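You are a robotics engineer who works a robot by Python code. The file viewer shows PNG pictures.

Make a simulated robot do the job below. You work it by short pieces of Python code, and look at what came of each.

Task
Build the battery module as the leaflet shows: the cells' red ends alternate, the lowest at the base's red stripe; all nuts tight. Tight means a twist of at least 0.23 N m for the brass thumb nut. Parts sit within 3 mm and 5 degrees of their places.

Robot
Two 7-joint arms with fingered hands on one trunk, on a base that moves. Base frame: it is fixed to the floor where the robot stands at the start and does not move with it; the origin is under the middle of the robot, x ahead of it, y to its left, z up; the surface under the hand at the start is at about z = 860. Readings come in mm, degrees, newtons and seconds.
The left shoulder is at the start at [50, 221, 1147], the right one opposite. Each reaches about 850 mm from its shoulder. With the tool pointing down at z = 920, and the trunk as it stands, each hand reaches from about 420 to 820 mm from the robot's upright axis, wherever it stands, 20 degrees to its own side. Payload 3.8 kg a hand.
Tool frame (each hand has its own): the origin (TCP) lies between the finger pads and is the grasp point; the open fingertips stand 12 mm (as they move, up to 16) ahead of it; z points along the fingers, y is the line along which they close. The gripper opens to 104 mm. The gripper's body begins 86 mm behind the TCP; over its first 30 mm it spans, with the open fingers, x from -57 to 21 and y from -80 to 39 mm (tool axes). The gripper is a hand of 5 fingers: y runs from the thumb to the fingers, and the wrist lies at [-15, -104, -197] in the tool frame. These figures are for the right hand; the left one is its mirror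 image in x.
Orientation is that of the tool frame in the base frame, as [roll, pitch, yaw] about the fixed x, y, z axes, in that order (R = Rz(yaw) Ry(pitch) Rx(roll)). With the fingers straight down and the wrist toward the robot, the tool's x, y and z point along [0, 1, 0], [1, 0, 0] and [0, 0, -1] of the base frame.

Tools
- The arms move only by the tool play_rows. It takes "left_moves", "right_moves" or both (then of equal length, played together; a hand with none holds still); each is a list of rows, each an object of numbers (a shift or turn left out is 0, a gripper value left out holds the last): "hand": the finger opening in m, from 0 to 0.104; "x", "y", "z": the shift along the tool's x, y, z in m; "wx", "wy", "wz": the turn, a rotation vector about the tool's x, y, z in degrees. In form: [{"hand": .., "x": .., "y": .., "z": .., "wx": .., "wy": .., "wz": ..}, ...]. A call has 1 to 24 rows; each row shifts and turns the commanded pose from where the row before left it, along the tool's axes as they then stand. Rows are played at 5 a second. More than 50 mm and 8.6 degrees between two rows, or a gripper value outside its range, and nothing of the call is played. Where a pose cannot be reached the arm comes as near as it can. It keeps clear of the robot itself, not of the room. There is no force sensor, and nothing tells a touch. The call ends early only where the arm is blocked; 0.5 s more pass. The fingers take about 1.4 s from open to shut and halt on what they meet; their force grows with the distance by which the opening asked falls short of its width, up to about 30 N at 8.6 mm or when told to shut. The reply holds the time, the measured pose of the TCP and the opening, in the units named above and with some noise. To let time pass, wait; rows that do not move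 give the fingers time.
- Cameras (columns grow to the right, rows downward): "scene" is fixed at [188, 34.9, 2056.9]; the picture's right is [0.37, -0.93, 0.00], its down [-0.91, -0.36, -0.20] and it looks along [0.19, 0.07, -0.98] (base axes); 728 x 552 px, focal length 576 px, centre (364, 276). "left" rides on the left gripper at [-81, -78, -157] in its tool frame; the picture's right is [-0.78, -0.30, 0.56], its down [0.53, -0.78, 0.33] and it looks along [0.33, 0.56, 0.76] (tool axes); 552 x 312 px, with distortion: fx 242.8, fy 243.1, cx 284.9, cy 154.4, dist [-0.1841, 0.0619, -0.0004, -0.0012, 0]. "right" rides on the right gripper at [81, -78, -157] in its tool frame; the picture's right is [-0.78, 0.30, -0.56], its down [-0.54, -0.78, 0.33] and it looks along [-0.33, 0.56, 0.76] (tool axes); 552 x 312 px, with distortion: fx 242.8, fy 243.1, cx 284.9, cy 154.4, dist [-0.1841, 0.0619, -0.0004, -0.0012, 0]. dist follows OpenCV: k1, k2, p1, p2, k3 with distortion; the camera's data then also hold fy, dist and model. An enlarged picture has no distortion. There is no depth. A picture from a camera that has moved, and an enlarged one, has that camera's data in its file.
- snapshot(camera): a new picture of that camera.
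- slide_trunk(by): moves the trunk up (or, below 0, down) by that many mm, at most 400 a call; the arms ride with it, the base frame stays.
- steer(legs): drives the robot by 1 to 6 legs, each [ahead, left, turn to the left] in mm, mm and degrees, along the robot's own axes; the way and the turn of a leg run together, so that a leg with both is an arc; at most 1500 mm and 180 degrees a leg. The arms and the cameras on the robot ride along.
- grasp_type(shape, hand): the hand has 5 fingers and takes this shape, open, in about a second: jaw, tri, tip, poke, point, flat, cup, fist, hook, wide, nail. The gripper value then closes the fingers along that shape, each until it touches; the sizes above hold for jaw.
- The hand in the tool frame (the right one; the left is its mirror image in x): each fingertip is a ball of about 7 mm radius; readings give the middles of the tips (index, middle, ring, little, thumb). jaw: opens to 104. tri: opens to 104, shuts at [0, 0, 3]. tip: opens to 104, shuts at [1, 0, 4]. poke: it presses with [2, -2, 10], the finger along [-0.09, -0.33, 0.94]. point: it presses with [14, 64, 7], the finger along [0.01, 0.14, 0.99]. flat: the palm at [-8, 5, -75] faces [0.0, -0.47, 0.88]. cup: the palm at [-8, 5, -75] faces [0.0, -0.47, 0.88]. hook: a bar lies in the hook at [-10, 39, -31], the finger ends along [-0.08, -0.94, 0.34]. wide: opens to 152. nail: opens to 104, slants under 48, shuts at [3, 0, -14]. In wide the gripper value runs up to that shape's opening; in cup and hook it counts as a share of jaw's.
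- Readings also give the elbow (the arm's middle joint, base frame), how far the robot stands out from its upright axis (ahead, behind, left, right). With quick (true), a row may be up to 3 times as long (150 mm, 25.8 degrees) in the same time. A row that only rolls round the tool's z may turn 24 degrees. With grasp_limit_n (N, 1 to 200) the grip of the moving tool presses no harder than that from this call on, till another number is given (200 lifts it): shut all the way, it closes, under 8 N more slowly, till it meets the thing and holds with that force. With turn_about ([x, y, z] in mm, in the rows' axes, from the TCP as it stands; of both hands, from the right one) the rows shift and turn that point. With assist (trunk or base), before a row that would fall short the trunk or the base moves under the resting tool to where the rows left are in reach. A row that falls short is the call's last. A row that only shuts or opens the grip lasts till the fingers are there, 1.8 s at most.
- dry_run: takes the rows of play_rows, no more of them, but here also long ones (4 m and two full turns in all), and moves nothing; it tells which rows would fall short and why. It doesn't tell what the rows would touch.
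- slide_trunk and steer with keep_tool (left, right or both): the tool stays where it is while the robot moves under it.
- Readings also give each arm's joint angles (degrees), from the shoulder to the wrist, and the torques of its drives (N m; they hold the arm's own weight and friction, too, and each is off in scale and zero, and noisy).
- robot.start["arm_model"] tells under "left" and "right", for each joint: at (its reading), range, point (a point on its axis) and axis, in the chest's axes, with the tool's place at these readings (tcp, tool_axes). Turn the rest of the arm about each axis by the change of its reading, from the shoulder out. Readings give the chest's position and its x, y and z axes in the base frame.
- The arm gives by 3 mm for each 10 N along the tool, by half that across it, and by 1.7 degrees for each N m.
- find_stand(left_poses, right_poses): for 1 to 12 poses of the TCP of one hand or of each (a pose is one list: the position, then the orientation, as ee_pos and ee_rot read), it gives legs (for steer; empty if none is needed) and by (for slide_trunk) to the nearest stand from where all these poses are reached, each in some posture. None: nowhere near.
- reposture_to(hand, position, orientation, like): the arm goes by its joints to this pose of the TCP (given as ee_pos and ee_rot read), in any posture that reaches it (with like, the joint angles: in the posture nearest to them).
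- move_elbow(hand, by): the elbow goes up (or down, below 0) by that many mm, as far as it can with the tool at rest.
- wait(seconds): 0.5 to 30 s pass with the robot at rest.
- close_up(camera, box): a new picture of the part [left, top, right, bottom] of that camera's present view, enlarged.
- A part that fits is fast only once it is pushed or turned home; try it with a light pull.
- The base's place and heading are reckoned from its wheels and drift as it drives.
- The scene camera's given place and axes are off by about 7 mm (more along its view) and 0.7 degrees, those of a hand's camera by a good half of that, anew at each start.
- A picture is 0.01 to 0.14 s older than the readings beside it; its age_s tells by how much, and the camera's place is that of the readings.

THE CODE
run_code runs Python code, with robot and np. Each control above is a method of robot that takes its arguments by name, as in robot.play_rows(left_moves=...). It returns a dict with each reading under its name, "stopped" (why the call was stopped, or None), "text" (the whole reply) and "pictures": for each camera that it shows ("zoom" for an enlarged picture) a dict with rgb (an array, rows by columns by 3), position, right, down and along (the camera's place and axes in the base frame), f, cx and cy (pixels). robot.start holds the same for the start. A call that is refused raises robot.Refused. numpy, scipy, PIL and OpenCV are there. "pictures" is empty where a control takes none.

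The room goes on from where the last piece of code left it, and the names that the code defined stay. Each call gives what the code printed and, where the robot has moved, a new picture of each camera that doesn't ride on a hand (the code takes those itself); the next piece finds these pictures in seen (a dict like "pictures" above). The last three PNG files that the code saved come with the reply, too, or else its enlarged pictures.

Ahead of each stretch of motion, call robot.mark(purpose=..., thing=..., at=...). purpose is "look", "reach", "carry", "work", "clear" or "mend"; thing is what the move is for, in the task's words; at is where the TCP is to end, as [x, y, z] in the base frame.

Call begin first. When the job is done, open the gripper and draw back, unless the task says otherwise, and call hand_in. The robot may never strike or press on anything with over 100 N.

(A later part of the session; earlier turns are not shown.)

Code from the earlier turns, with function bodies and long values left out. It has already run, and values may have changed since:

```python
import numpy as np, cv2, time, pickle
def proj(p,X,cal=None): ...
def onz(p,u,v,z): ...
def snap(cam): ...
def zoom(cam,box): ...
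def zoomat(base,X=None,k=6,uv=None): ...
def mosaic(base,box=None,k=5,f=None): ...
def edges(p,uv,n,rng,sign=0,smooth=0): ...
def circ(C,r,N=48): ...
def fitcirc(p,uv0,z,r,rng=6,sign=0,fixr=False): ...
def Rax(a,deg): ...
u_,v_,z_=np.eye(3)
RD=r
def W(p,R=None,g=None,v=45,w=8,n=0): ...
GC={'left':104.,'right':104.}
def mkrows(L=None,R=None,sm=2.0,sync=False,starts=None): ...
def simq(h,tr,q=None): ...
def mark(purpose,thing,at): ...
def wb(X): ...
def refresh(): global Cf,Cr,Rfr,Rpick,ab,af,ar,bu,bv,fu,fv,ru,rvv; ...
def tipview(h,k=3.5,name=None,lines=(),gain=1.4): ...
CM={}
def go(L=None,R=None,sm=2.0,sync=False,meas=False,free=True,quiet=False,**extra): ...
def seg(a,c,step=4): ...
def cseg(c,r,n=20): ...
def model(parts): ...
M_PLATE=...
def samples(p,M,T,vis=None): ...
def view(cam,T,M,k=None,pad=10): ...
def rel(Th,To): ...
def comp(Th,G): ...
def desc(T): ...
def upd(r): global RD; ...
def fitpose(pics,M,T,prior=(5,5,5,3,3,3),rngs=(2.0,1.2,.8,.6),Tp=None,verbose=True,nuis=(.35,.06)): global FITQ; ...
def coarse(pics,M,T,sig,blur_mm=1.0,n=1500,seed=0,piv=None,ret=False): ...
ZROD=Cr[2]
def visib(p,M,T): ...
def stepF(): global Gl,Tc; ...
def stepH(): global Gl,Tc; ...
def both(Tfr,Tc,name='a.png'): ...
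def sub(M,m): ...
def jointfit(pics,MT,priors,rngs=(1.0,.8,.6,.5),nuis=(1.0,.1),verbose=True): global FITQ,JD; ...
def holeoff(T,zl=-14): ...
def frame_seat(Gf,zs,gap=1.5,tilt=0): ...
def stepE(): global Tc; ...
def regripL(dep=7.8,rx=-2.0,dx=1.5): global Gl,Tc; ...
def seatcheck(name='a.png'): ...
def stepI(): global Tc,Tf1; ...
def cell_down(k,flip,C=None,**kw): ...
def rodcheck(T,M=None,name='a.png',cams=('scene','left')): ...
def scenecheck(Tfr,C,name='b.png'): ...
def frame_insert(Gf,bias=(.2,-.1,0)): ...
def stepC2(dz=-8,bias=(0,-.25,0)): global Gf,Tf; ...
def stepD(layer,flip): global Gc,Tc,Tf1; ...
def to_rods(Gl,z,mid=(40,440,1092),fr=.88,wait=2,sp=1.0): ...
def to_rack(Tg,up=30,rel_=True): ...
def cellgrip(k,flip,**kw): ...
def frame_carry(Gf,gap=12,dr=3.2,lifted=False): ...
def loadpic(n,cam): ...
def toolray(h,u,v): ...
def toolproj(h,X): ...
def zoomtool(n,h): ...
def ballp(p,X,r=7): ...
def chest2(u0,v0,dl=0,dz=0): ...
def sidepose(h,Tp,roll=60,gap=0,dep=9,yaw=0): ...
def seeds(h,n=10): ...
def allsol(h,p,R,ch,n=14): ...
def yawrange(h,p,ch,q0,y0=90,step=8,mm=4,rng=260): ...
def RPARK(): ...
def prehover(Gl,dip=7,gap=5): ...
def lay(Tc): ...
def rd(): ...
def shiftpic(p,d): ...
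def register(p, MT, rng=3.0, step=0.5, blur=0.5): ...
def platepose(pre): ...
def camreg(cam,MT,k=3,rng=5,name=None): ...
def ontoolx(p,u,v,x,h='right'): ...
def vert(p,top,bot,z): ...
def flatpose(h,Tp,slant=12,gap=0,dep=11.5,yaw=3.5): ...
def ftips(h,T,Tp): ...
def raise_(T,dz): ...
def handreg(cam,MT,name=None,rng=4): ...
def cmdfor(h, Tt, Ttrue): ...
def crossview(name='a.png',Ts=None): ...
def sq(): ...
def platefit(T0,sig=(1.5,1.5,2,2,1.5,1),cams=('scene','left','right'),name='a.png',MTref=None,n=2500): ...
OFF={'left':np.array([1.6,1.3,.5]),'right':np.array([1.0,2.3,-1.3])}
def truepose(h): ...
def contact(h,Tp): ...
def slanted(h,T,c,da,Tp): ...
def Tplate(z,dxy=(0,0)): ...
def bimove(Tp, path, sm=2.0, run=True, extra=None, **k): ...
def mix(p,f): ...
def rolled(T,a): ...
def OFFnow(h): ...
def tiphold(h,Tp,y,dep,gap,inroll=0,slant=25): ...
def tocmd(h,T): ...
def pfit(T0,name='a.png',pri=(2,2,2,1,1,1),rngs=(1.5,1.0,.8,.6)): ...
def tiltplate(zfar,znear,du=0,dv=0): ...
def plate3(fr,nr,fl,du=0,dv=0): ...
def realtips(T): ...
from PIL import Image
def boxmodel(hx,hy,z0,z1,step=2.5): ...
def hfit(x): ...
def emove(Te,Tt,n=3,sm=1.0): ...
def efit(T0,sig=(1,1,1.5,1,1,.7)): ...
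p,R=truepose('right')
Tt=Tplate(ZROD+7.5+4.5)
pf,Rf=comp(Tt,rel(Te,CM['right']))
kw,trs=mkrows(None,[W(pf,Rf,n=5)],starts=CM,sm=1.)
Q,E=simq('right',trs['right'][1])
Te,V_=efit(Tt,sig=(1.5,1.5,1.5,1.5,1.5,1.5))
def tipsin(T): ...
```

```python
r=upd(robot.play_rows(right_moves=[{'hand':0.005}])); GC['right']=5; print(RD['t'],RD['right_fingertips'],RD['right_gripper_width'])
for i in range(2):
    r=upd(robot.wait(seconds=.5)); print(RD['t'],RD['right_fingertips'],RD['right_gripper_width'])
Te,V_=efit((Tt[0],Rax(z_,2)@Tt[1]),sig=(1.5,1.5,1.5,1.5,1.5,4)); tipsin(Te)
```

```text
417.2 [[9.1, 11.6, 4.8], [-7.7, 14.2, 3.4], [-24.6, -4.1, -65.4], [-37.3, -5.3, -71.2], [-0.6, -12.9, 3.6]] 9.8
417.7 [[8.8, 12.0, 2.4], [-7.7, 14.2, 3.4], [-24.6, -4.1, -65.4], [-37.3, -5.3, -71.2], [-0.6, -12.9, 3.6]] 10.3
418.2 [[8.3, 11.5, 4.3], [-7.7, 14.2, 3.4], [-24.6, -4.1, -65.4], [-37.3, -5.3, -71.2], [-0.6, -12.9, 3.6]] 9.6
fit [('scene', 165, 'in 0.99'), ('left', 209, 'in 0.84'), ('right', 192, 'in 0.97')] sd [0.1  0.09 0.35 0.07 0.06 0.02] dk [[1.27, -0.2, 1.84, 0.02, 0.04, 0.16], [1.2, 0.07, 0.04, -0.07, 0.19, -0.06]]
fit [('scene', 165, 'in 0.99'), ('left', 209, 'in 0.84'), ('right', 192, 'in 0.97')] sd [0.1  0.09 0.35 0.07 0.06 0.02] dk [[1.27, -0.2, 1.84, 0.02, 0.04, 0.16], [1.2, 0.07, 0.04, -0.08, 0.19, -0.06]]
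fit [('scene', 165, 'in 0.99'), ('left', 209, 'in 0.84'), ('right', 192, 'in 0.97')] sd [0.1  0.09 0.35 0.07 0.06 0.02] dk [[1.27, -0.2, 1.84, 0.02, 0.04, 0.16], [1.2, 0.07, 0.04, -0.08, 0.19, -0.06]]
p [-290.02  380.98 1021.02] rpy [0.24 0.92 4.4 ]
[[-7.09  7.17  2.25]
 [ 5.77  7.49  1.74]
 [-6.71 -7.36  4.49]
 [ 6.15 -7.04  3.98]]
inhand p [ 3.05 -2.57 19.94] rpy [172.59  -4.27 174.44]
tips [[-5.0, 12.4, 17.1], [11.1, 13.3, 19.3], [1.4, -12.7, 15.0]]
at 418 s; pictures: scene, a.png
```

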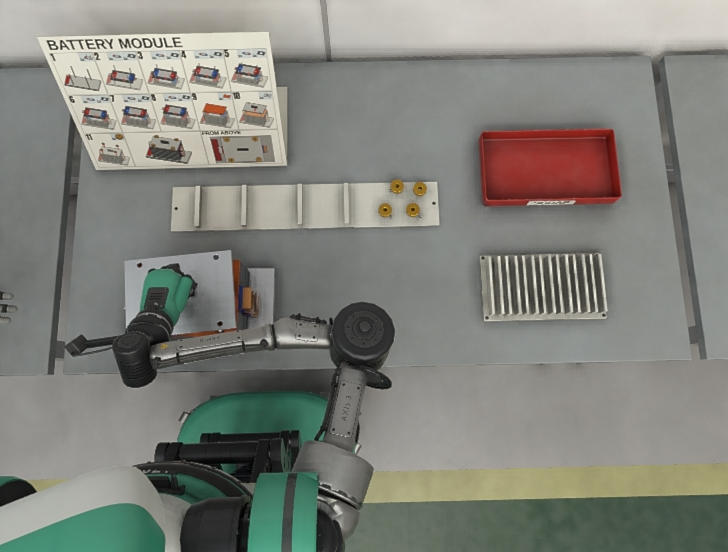

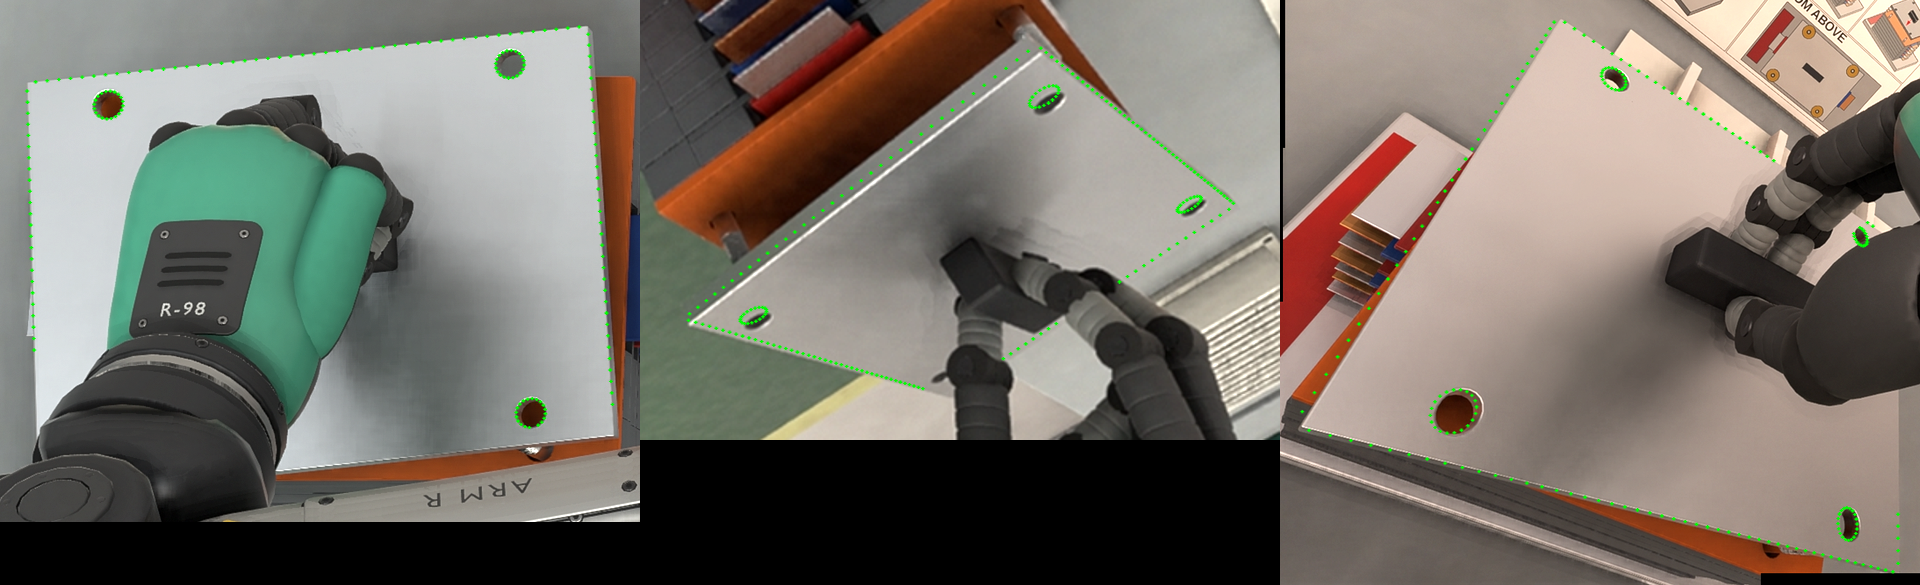

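```python
Tt=Tplate(ZROD+7.5+4.5)
emove(Te,Tt,7,sm=1.5)
Te,V_=efit(Tt,sig=(1.5,1.5,1.5,1.5,1.5,3)); tipsin(Te)
r=upd(robot.wait(seconds=.6))
Te2,V_=efit(Te,sig=(1.,1.,1.,1.,1.,2)); tipsin(Te2)
```

```text
right rows 9 t 420.4 at [-289.5  378.7 1045. ] err [1.12 0.56 0.39] [-0.15 -0.04  0.11] m-c [1.1 0.6 0.4] g 9.5 q [74, 18, -82, 120, 30, -112, 92]
[[8.5, 12.8, 3.8], [-8.3, 13.0, 4.1], [-24.6, -4.1, -65.4], [-37.3, -5.3, -71.2], [-0.3, -13.6, 3.1]] 9.5
fit [('scene', 143, 'in 0.99'), ('left', 229, 'in 0.86'), ('right', 188, 'in 0.92')] sd [0.12 0.11 0.39 0.07 0.06 0.03] dk [[1.57, -0.2, 1.1, 0.07, 0.13, 0.09], [1.01, 0.06, 0.88, -0.02, 0.13, 0.02]]
p [-290.05  381.5  1023.18] rpy [ 0.63 -0.06 -7.1 ]
[[ 5.12 -6.56  6.02]
 [-6.84 -5.65  4.65]
 [ 6.14  6.94  5.89]
 [-5.82  7.85  4.51]]
inhand p [ 2.81 -2.37 20.29] rpy [173.1   -3.42 179.85]
tips [[-6.6, 13.1, 17.8], [10.2, 13.2, 18.5], [2.1, -13.2, 15.9]]
fit [('scene', 143, 'in 1.00'), ('left', 229, 'in 0.82'), ('right', 186, 'in 0.91')] sd [0.12 0.11 0.39 0.07 0.06 0.03] dk [[1.33, -0.09, 1.22, 0.09, 0.11, 0.21], [1.06, -0.02, 0.83, -0.04, 0.11, 0.06]]
fit [('scene', 143, 'in 1.00'), ('left', 229, 'in 0.83'), ('right', 186, 'in 0.91')] sd [0.12 0.11 0.39 0.07 0.06 0.03] dk [[1.33, -0.09, 1.22, 0.09, 0.11, 0.21], [1.06, -0.02, 0.82, -0.04, 0.11, 0.06]]
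fit [('scene', 143, 'in 1.00'), ('left', 229, 'in 0.82'), ('right', 186, 'in 0.91')] sd [0.12 0.11 0.39 0.07 0.06 0.03] dk [[1.34, -0.09, 1.21, 0.09, 0.11, 0.21], [1.06, -0.02, 0.82, -0.04, 0.11, 0.06]]
p [-290.17  381.26 1023.06] rpy [ 0.53 -0.19 -7.  ]
[[ 4.92 -6.69  5.95]
 [-6.83 -5.81  4.81]
 [ 5.91  6.58  5.49]
 [-5.84  7.46  4.34]]
inhand p [ 2.77 -2.34 20.28] rpy [173.01  -3.28 179.8 ]
tips [[-6.6, 13.1, 17.9], [10.2, 13.1, 18.5], [2.0, -13.3, 15.8]]
at 421 s; pictures: scene, a.png
```

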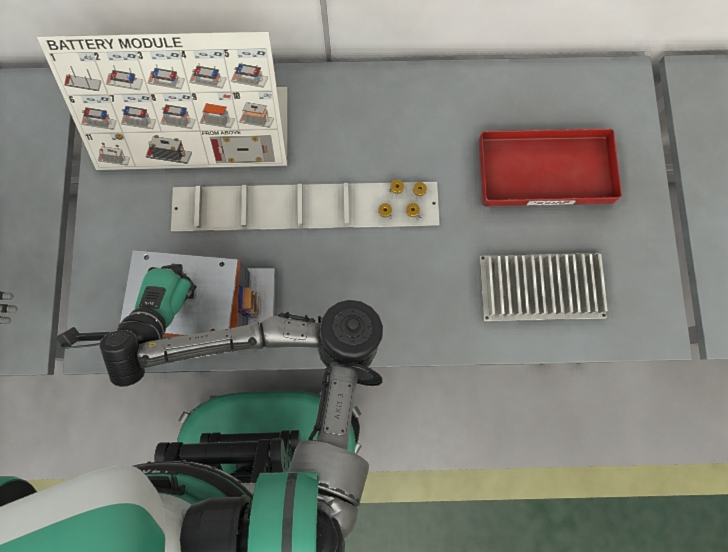

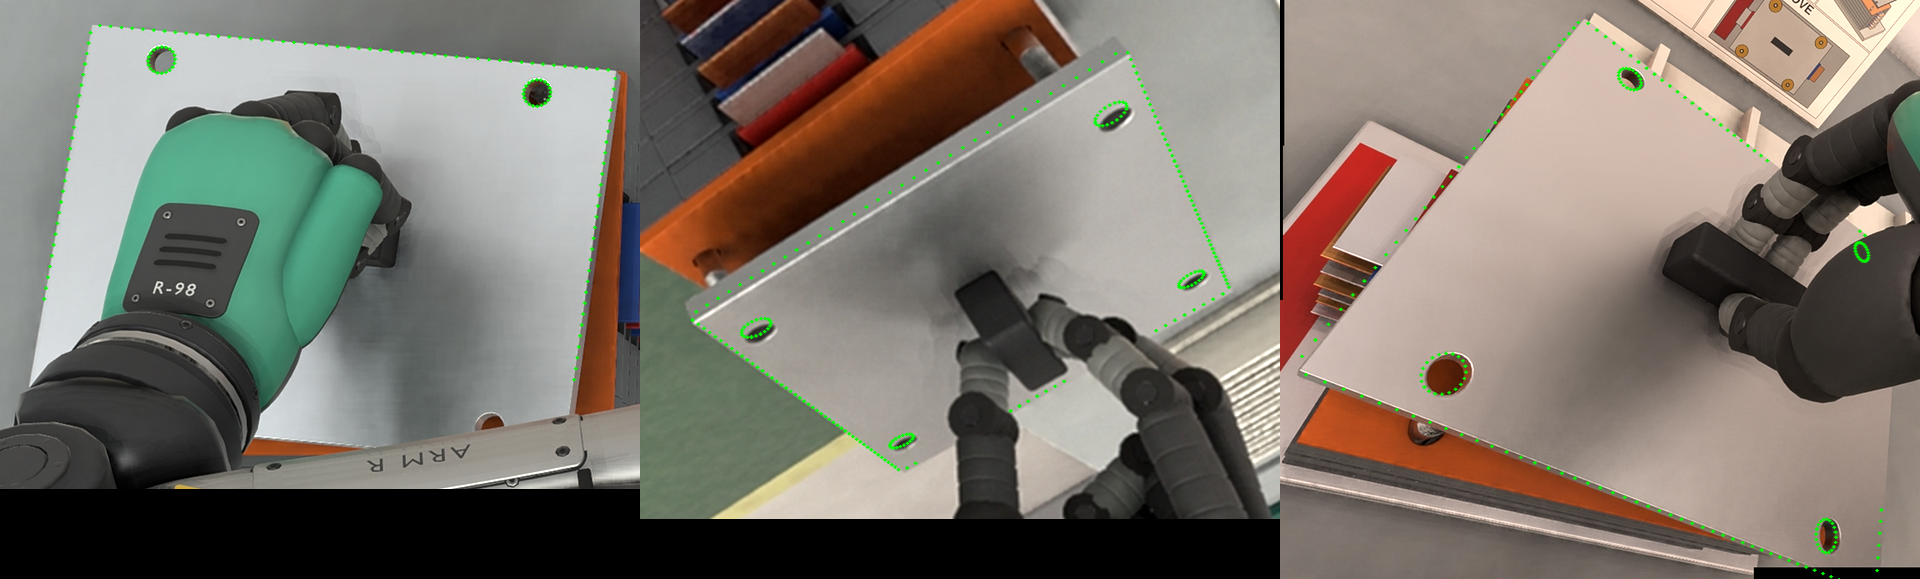

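```python
Tt=Tplate(ZROD+7.5+5)
emove(Te2,Tt,7,sm=1.5)
Te,V_=efit(Tt,sig=(1.,1.,1.,1.,1.,2)); tipsin(Te)
```

```text
right rows 9 t 423.1 at [-290.3  377.7 1045.3] err [-0.53 -0.27  0.82] [0.1  0.17 0.11] m-c [-0.5 -0.3  0.8] g 9.4 q [74, 21, -82, 122, 31, -107, 89]
[[9.4, 11.8, 4.5], [-8.0, 13.2, 4.0], [-24.6, -4.1, -65.4], [-37.3, -5.3, -71.2], [-1.6, -12.6, 2.9]] 9.4
fit [('scene', 153, 'in 1.00'), ('left', 216, 'in 0.79'), ('right', 191, 'in 0.95')] sd [0.11 0.1  0.38 0.07 0.06 0.02] dk [[1.37, -0.27, 1.42, 0.05, 0.01, 0.19], [-0.43, -1.19, 0.85, -0.05, 0.23, 0.06]]
fit [('scene', 153, 'in 1.00'), ('left', 216, 'in 0.78'), ('right', 191, 'in 0.95')] sd [0.11 0.1  0.38 0.07 0.06 0.02] dk [[1.27, -0.2, 1.49, 0.06, 0.01, 0.23], [-0.43, -1.19, 0.85, -0.06, 0.23, 0.06]]
fit [('scene', 153, 'in 1.00'), ('left', 216, 'in 0.78'), ('right', 191, 'in 0.95')] sd [0.11 0.1  0.38 0.07 0.06 0.02] dk [[1.27, -0.2, 1.49, 0.06, 0.01, 0.23], [-0.43, -1.19, 0.85, -0.06, 0.23, 0.06]]
p [-289.91  381.09 1023.42] rpy [-0.21  0.66  1.73]
[[-3.88  4.13  4.49]
 [ 3.23  4.14  4.94]
 [-3.86 -3.9   6.09]
 [ 3.25 -3.88  6.54]]
inhand p [ 1.73 -1.53 20.53] rpy [172.74  -4.13 176.52]
tips [[-8.0, 11.7, 17.1], [9.4, 11.8, 18.9], [1.4, -13.4, 16.2]]
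at 423 s; pictures: scene, a.png
```

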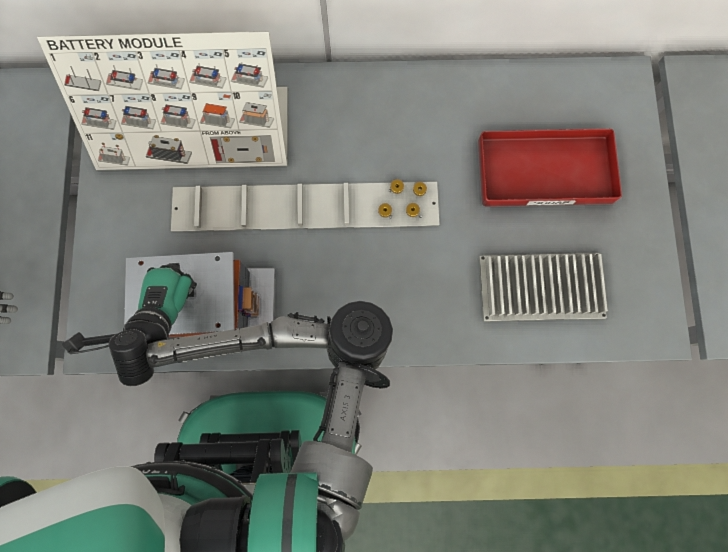

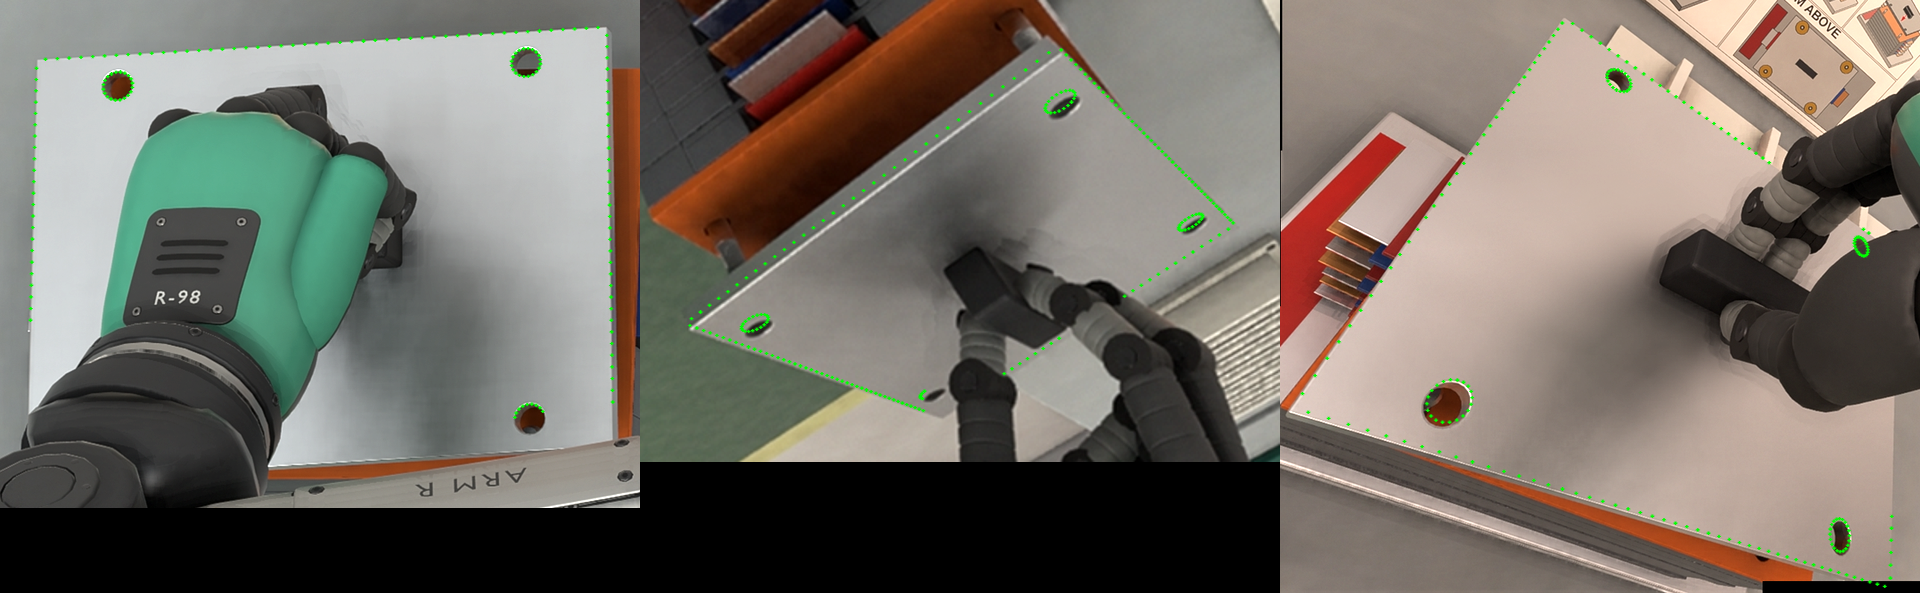

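```python
def qfit(T0,sig=(.7,.7,.7,.7,.7,2),cams=('scene','right')):
    V=[view(c,T0,M_PLATE) for c in cams]; V=[v if v['cam']=='scene' else shiftpic(v,OFF[v['cam']]) for v in V]
    T=coarse(V,M_PLATE,T0,np.array(sig),n=1500); T=fitpose(V,M_PLATE,T,(5,5,5,3,3,3),nuis=(.8,.1)); print(RD['t'],desc(T),'inhand',desc(rel(truepose('right'),T))); return T,V
for w in(.5,.7):
    r=upd(robot.wait(seconds=w)); Te,V_=qfit(Te)
print(holeoff(Te,-7.5))
```

```text
fit [('scene', 153, 'in 1.00'), ('right', 191, 'in 0.95')] sd [0.13 0.12 0.45 0.1  0.07 0.02] dk [[-0.19, -1.22, 1.45, -0.03, 0.17, 0.06]]
423.6 p [-289.8   381.4  1022.87] rpy [-0.13  0.09  1.56] inhand p [ 1.77 -1.51 21.14] rpy [172.81  -3.54 176.59]
fit [('scene', 152, 'in 0.99'), ('right', 191, 'in 0.97')] sd [0.13 0.12 0.46 0.1  0.07 0.02] dk [[-0.21, -1.18, 1.33, -0.03, 0.16, 0.17]]
424.3 p [-289.98  381.25 1022.77] rpy [-0.6  -0.64  1.26] inhand p [ 1.96 -1.68 21.22] rpy [172.33  -2.78 176.81]
[[-3.24  3.67  5.  ]
 [ 2.82  3.67  6.29]
 [-3.25 -3.19  3.44]
 [ 2.81 -3.2   4.73]]
at 424 s; pictures: scene, 2588_zoom.png, 2589_zoom.png, 2590_zoom.png
```

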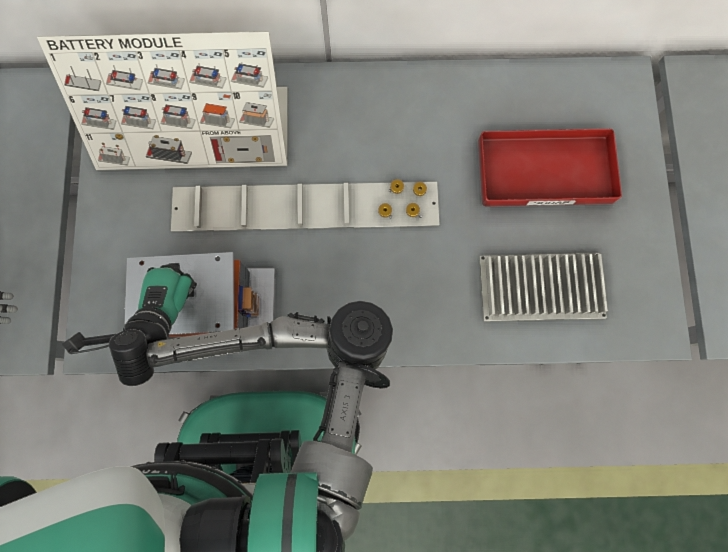

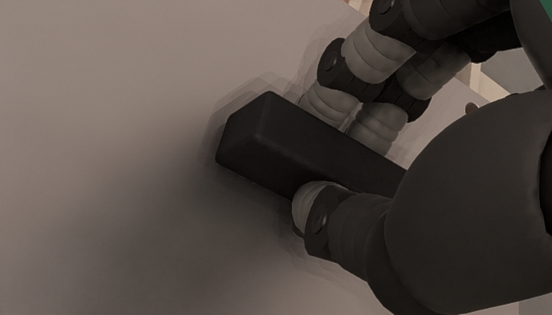

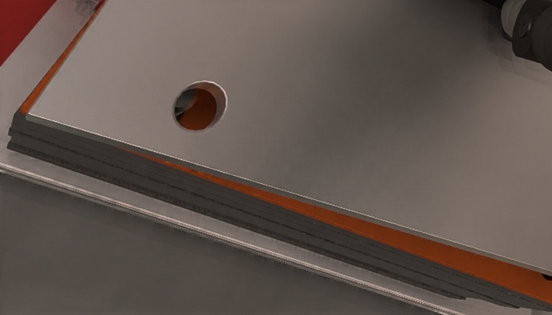

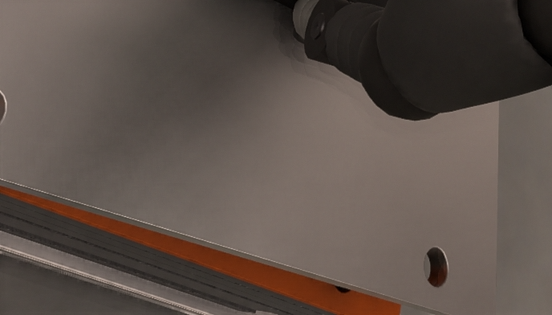

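```python
def eyaw(Te,da,dz=0,n=5,frac=1.0):
    p,R=CM['right']; c=Te[0]; Rz=Rax(z_,da); dxy=(np.r_[Cr[:2],0]-np.r_[c[:2],0])*frac
    go(None,[W(c+Rz@(p-c)+dxy+[0,0,dz],Rz@R,n=n)],sm=1.5,free=False); print(RD['right_fingertips'],RD['right_gripper_width'])
eyaw(Te,-1.7,0,4)
Te,V_=efit((Te[0],Rax(z_,-2.5)@Te[1]),sig=(.7,.7,1,.8,.8,1.5)); tipsin(Te)
```

```text
right rows 6 t 425.7 at [-289.5  377.1 1045.1] err [ 0.06 -0.5   0.58] [-0.08  0.05  0.23] m-c [ 0.1 -0.5  0.6] g 9.3 q [74, 20, -82, 121, 31, -108, 90]
[[9.4, 12.9, 3.3], [-8.3, 13.1, 4.5], [-24.6, -4.1, -65.4], [-37.3, -5.3, -71.2], [0.2, -11.8, 2.7]] 9.3
fit [('scene', 143, 'in 1.00'), ('left', 221, 'in 0.84'), ('right', 190, 'in 0.92')] sd [0.11 0.11 0.39 0.07 0.06 0.03] dk [[0.8, 0.09, 1.63, 0.1, 0.01, 0.33], [-0.26, -1.56, 0.34, -0.08, 0.15, 0.01]]
fit [('scene', 143, 'in 1.00'), ('left', 221, 'in 0.84'), ('right', 190, 'in 0.92')] sd [0.11 0.11 0.39 0.07 0.06 0.03] dk [[0.8, 0.09, 1.62, 0.1, 0.01, 0.33], [-0.26, -1.56, 0.33, -0.08, 0.15, 0.01]]
fit [('scene', 143, 'in 1.00'), ('left', 221, 'in 0.84'), ('right', 190, 'in 0.92')] sd [0.11 0.11 0.39 0.07 0.06 0.03] dk [[0.81, 0.09, 1.62, 0.1, 0.01, 0.33], [-0.26, -1.56, 0.34, -0.08, 0.15, 0.01]]
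p [-289.43  380.59 1023.34] rpy [-1.02 -0.03 -1.75]
[[ 0.45 -0.73  4.36]
 [ 0.03 -0.7   6.57]
 [ 0.46 -0.26  4.29]
 [ 0.04 -0.23  6.5 ]]
inhand p [ 2.12 -1.43 20.36] rpy [172.    -3.34 178.34]
tips [[-7.8, 12.1, 18.5], [9.9, 11.8, 18.3], [0.6, -12.8, 16.1]]
at 426 s; pictures: scene, a.png
```

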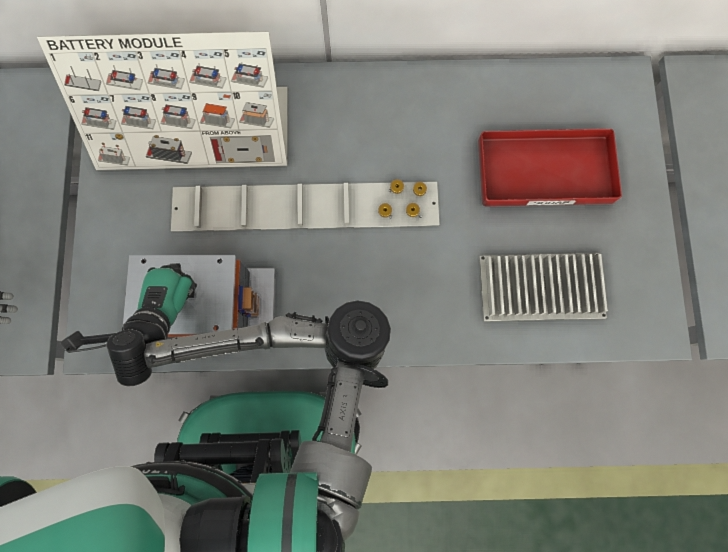

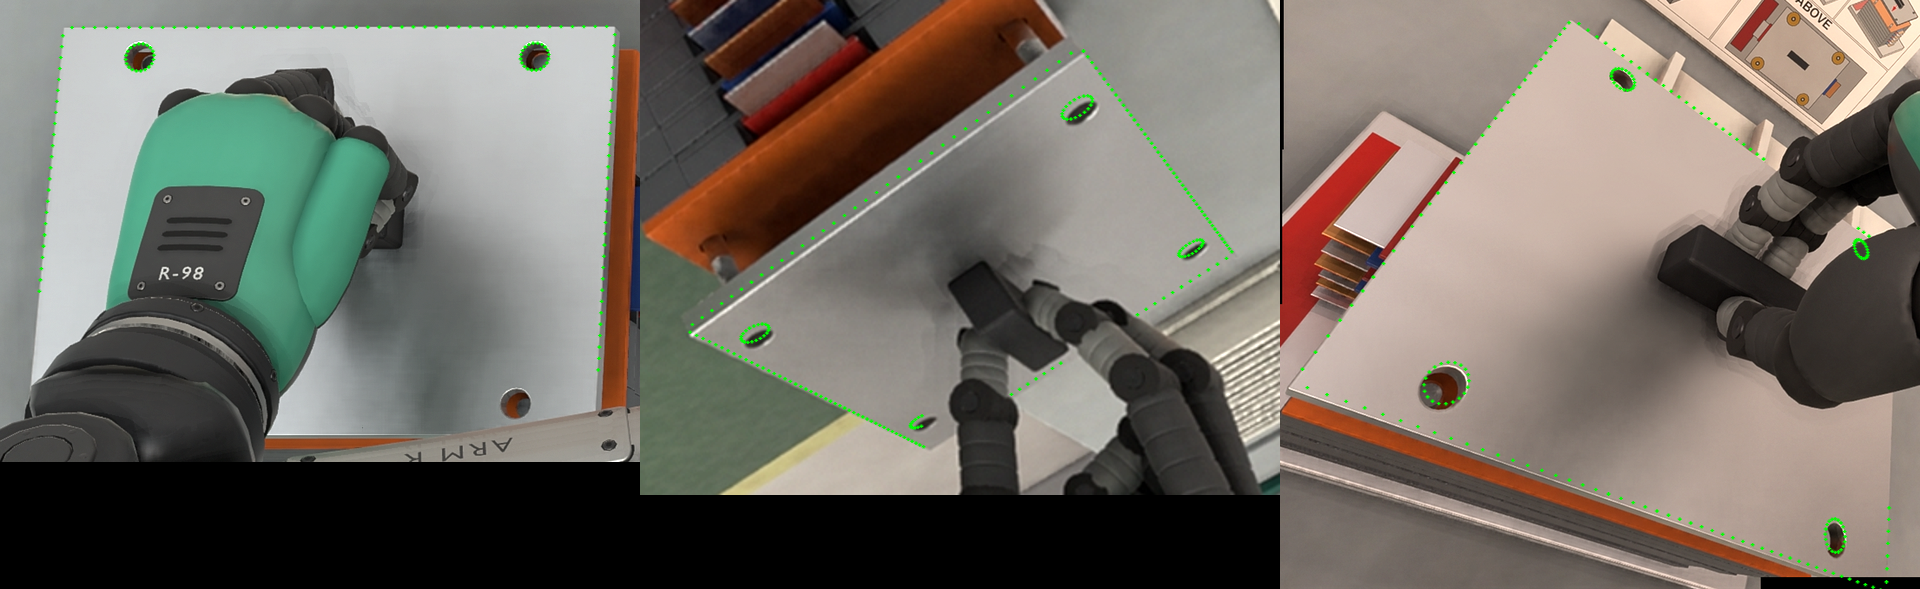

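```python
p,R=CM['right']
mark('carry','end plate',p+[0,0,-13.5])
go(None,[W(p+[-.25,.45,-13.5],Rax(z_,.25)@R,n=4)],sm=1.0,free=False); print(RD['right_fingertips'],RD['right_gripper_width'])
Te,V_=efit(Tplate(Te[0][2]-13.5),sig=(1,1,3,2,2,1.5)); tipsin(Te)
```

```text
right rows 5 t 427.2 at [-289.7  377.8 1031.2] err [ 0.15 -0.31  0.19] [ 0.05 -0.02  0.22] m-c [ 0.2 -0.3  0.2] g 9.4 q [73, 20, -84, 121, 29, -107, 90]
[[10.5, 13.6, 3.4], [-8.3, 13.1, 4.5], [-24.6, -4.1, -65.4], [-37.3, -5.3, -71.2], [0.2, -11.8, 2.7]] 9.4
fit [('scene', 150, 'in 0.99'), ('left', 221, 'in 0.82'), ('right', 189, 'in 0.92')] sd [0.11 0.1  0.38 0.07 0.06 0.03] dk [[1.27, 0.03, 1.38, -0.01, 0.05, 0.12], [0.44, -0.92, 0.77, 0.01, 0.16, 0.12]]
fit [('scene', 150, 'in 0.99'), ('left', 221, 'in 0.82'), ('right', 189, 'in 0.92')] sd [0.11 0.1  0.38 0.07 0.06 0.03] dk [[1.27, 0.03, 1.38, -0.01, 0.05, 0.12], [0.44, -0.92, 0.77, 0.01, 0.16, 0.12]]
fit [('scene', 150, 'in 0.99'), ('left', 221, 'in 0.82'), ('right', 189, 'in 0.92')] sd [0.11 0.1  0.38 0.07 0.06 0.03] dk [[1.27, 0.03, 1.38, -0.01, 0.05, 0.12], [0.44, -0.92, 0.77, 0.01, 0.16, 0.12]]
p [-290.5   381.   1008.85] rpy [-0.48  0.52 -1.11]
[[ -1.36   0.54 -10.21]
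 [ -0.4    0.52  -9.18]
 [ -1.38  -0.53  -8.93]
 [ -0.42  -0.55  -7.9 ]]
inhand p [ 3.06 -1.84 20.86] rpy [172.43  -4.   178.03]
tips [[-8.1, 13.3, 18.9], [10.7, 12.2, 18.9], [1.2, -12.4, 16.8]]
at 427 s; pictures: scene, a.png
```

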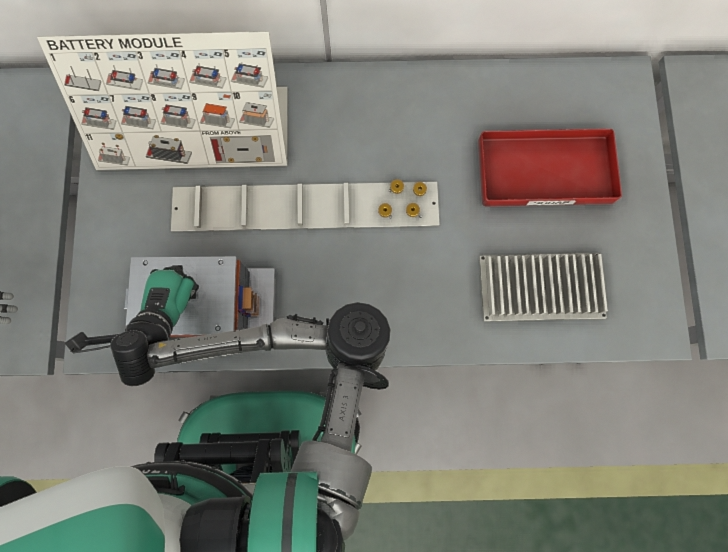

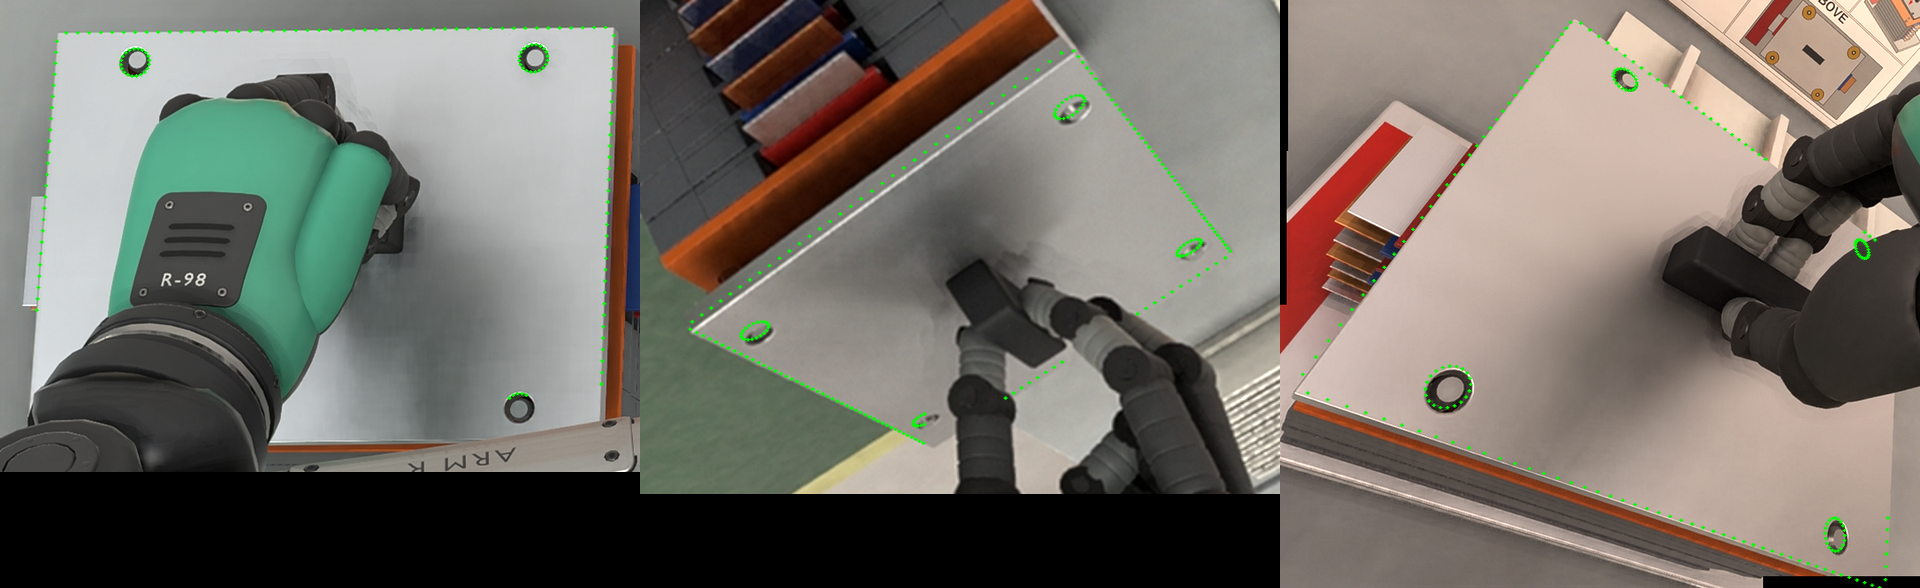

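```python
p,R=CM['right']; R2=Rax(z_,-.3)@R
mark('carry','end plate',p+[.8,0,-16])
go(None,[W(p+[.8,0,-2],R2,n=2),W(p+[.8,0,-16],R2,n=5)],sm=1.0,free=False); print(RD['right_fingertips'],RD['right_gripper_width'],RD['right_joint torques'])
Te,V_=efit(Tplate(993.5),sig=(1,1,3,2,2,1)); tipsin(Te)
```

```text
right rows 8 t 429.2 at [-289.4  378.2 1015.2] err [-0.34  0.14  0.13] [-0.04  0.04  0.43] m-c [-0.3  0.1  0.1] g 9.4 q [71, 20, -85, 120, 27, -106, 91]
[[10.5, 13.6, 3.4], [-8.3, 13.1, 4.5], [-24.6, -4.1, -65.4], [-37.3, -5.3, -71.2], [1.9, -13.0, 3.6]] 9.4 [13.02, -1.46, 8.88, 2.15, -1.53, -0.11, -0.1]
fit [('scene', 152, 'in 0.91'), ('left', 219, 'in 0.83'), ('right', 188, 'in 0.83')] sd [0.12 0.11 0.41 0.08 0.07 0.03] dk [[0.89, 0.2, 1.37, 0.05, 0.08, 0.14], [-0.12, -0.35, 0.53, -0.03, 0.11, -0.08]]
fit [('scene', 152, 'in 0.91'), ('left', 219, 'in 0.83'), ('right', 188, 'in 0.84')] sd [0.12 0.11 0.41 0.08 0.07 0.03] dk [[0.9, 0.2, 1.35, 0.05, 0.08, 0.13], [-0.13, -0.34, 0.5, -0.03, 0.11, -0.08]]
fit [('scene', 152, 'in 0.91'), ('left', 219, 'in 0.83'), ('right', 188, 'in 0.84')] sd [0.12 0.11 0.41 0.08 0.07 0.03] dk [[0.9, 0.2, 1.35, 0.05, 0.08, 0.13], [-0.13, -0.34, 0.5, -0.03, 0.11, -0.08]]
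p [-289.97  381.05  993.23] rpy [ 0.02  0.09 -2.18]
[[  0.35  -0.68 -24.76]
 [ -1.01  -0.63 -24.8 ]
 [  0.4    0.86 -24.55]
 [ -0.96   0.9  -24.59]]
inhand p [ 2.78 -2.14 20.39] rpy [172.97  -3.4  178.94]
tips [[-8.4, 13.7, 18.3], [10.4, 12.9, 18.3], [-0.3, -12.9, 15.3]]
at 429 s; pictures: scene, a.png
```

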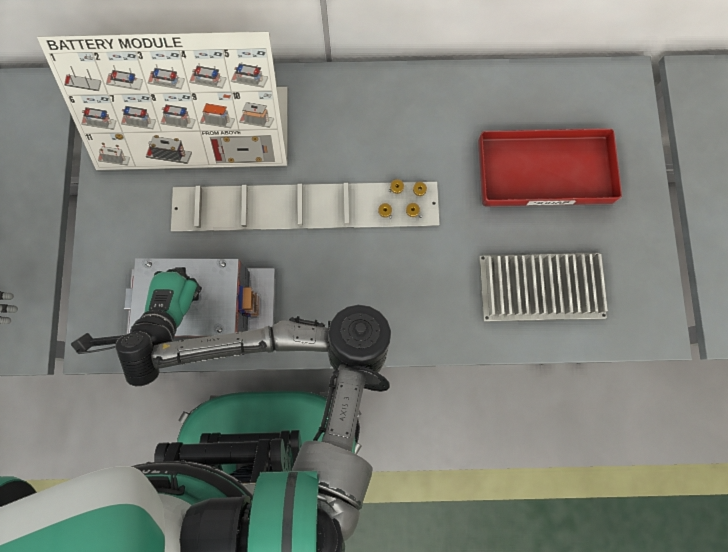

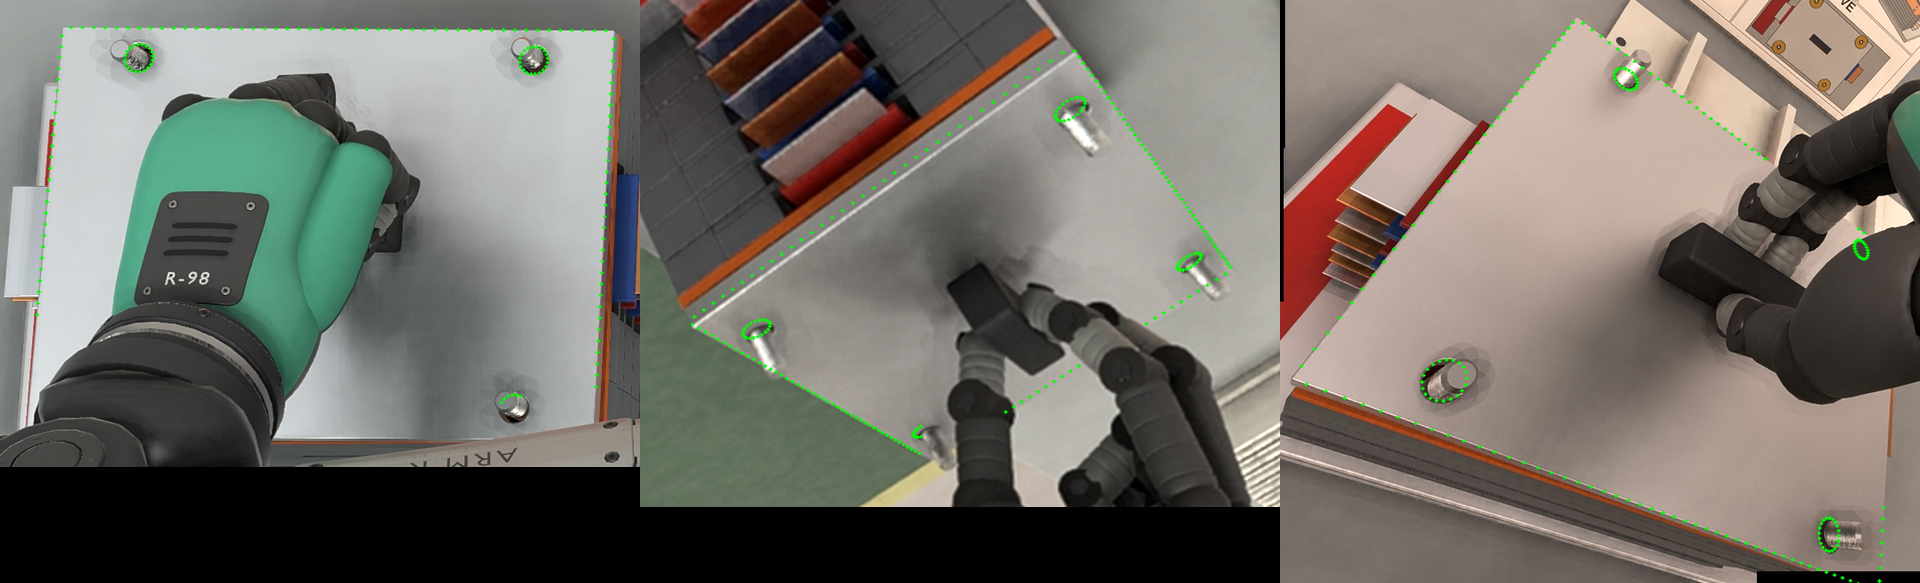

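```python
r1=robot.close_up(camera='scene',box=[80,125,285,175]); Image.fromarray(r1['pictures']['zoom']['rgb']).save('t1.png'); print(r1['pictures']['zoom']['rgb'].shape)
ims=[]
for bx in([82,125,150,172],[140,125,208,172],[203,125,283,172]):
    ims.append(robot.close_up(camera='scene',box=bx)['pictures']['zoom']['rgb'])
hh=min(i.shape[0] for i in ims); Image.fromarray(np.hstack([i[:hh] for i in ims])).resize((1950,int(hh*1950/sum(i.shape[1] for i in ims)))).save('a.png')
zn=zoomat(snap('scene'),wb([138,603,872]),6) if False else None
r2=robot.close_up(camera='scene',box=[365,165,445,232]); a=r2['pictures']['zoom']['rgb']; Image.fromarray(a).resize((a.shape[1]*2,a.shape[0]*2),Image.BICUBIC).save('b.png')
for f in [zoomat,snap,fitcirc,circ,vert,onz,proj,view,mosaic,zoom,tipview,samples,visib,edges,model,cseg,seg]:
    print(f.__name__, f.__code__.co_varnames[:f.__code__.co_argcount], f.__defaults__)
```

```text
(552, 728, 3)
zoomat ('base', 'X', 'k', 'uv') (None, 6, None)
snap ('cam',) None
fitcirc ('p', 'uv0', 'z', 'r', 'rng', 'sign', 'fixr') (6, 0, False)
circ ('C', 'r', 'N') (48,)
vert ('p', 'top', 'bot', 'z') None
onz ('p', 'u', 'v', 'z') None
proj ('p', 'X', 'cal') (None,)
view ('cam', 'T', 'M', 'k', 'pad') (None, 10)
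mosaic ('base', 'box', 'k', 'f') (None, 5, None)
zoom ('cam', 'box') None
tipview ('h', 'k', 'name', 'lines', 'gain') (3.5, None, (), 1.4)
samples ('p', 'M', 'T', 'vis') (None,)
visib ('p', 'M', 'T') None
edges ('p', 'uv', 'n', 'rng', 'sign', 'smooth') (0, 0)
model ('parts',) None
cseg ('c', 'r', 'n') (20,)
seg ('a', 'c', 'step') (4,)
at 429 s; pictures: t1.png, a.png, b.png
```

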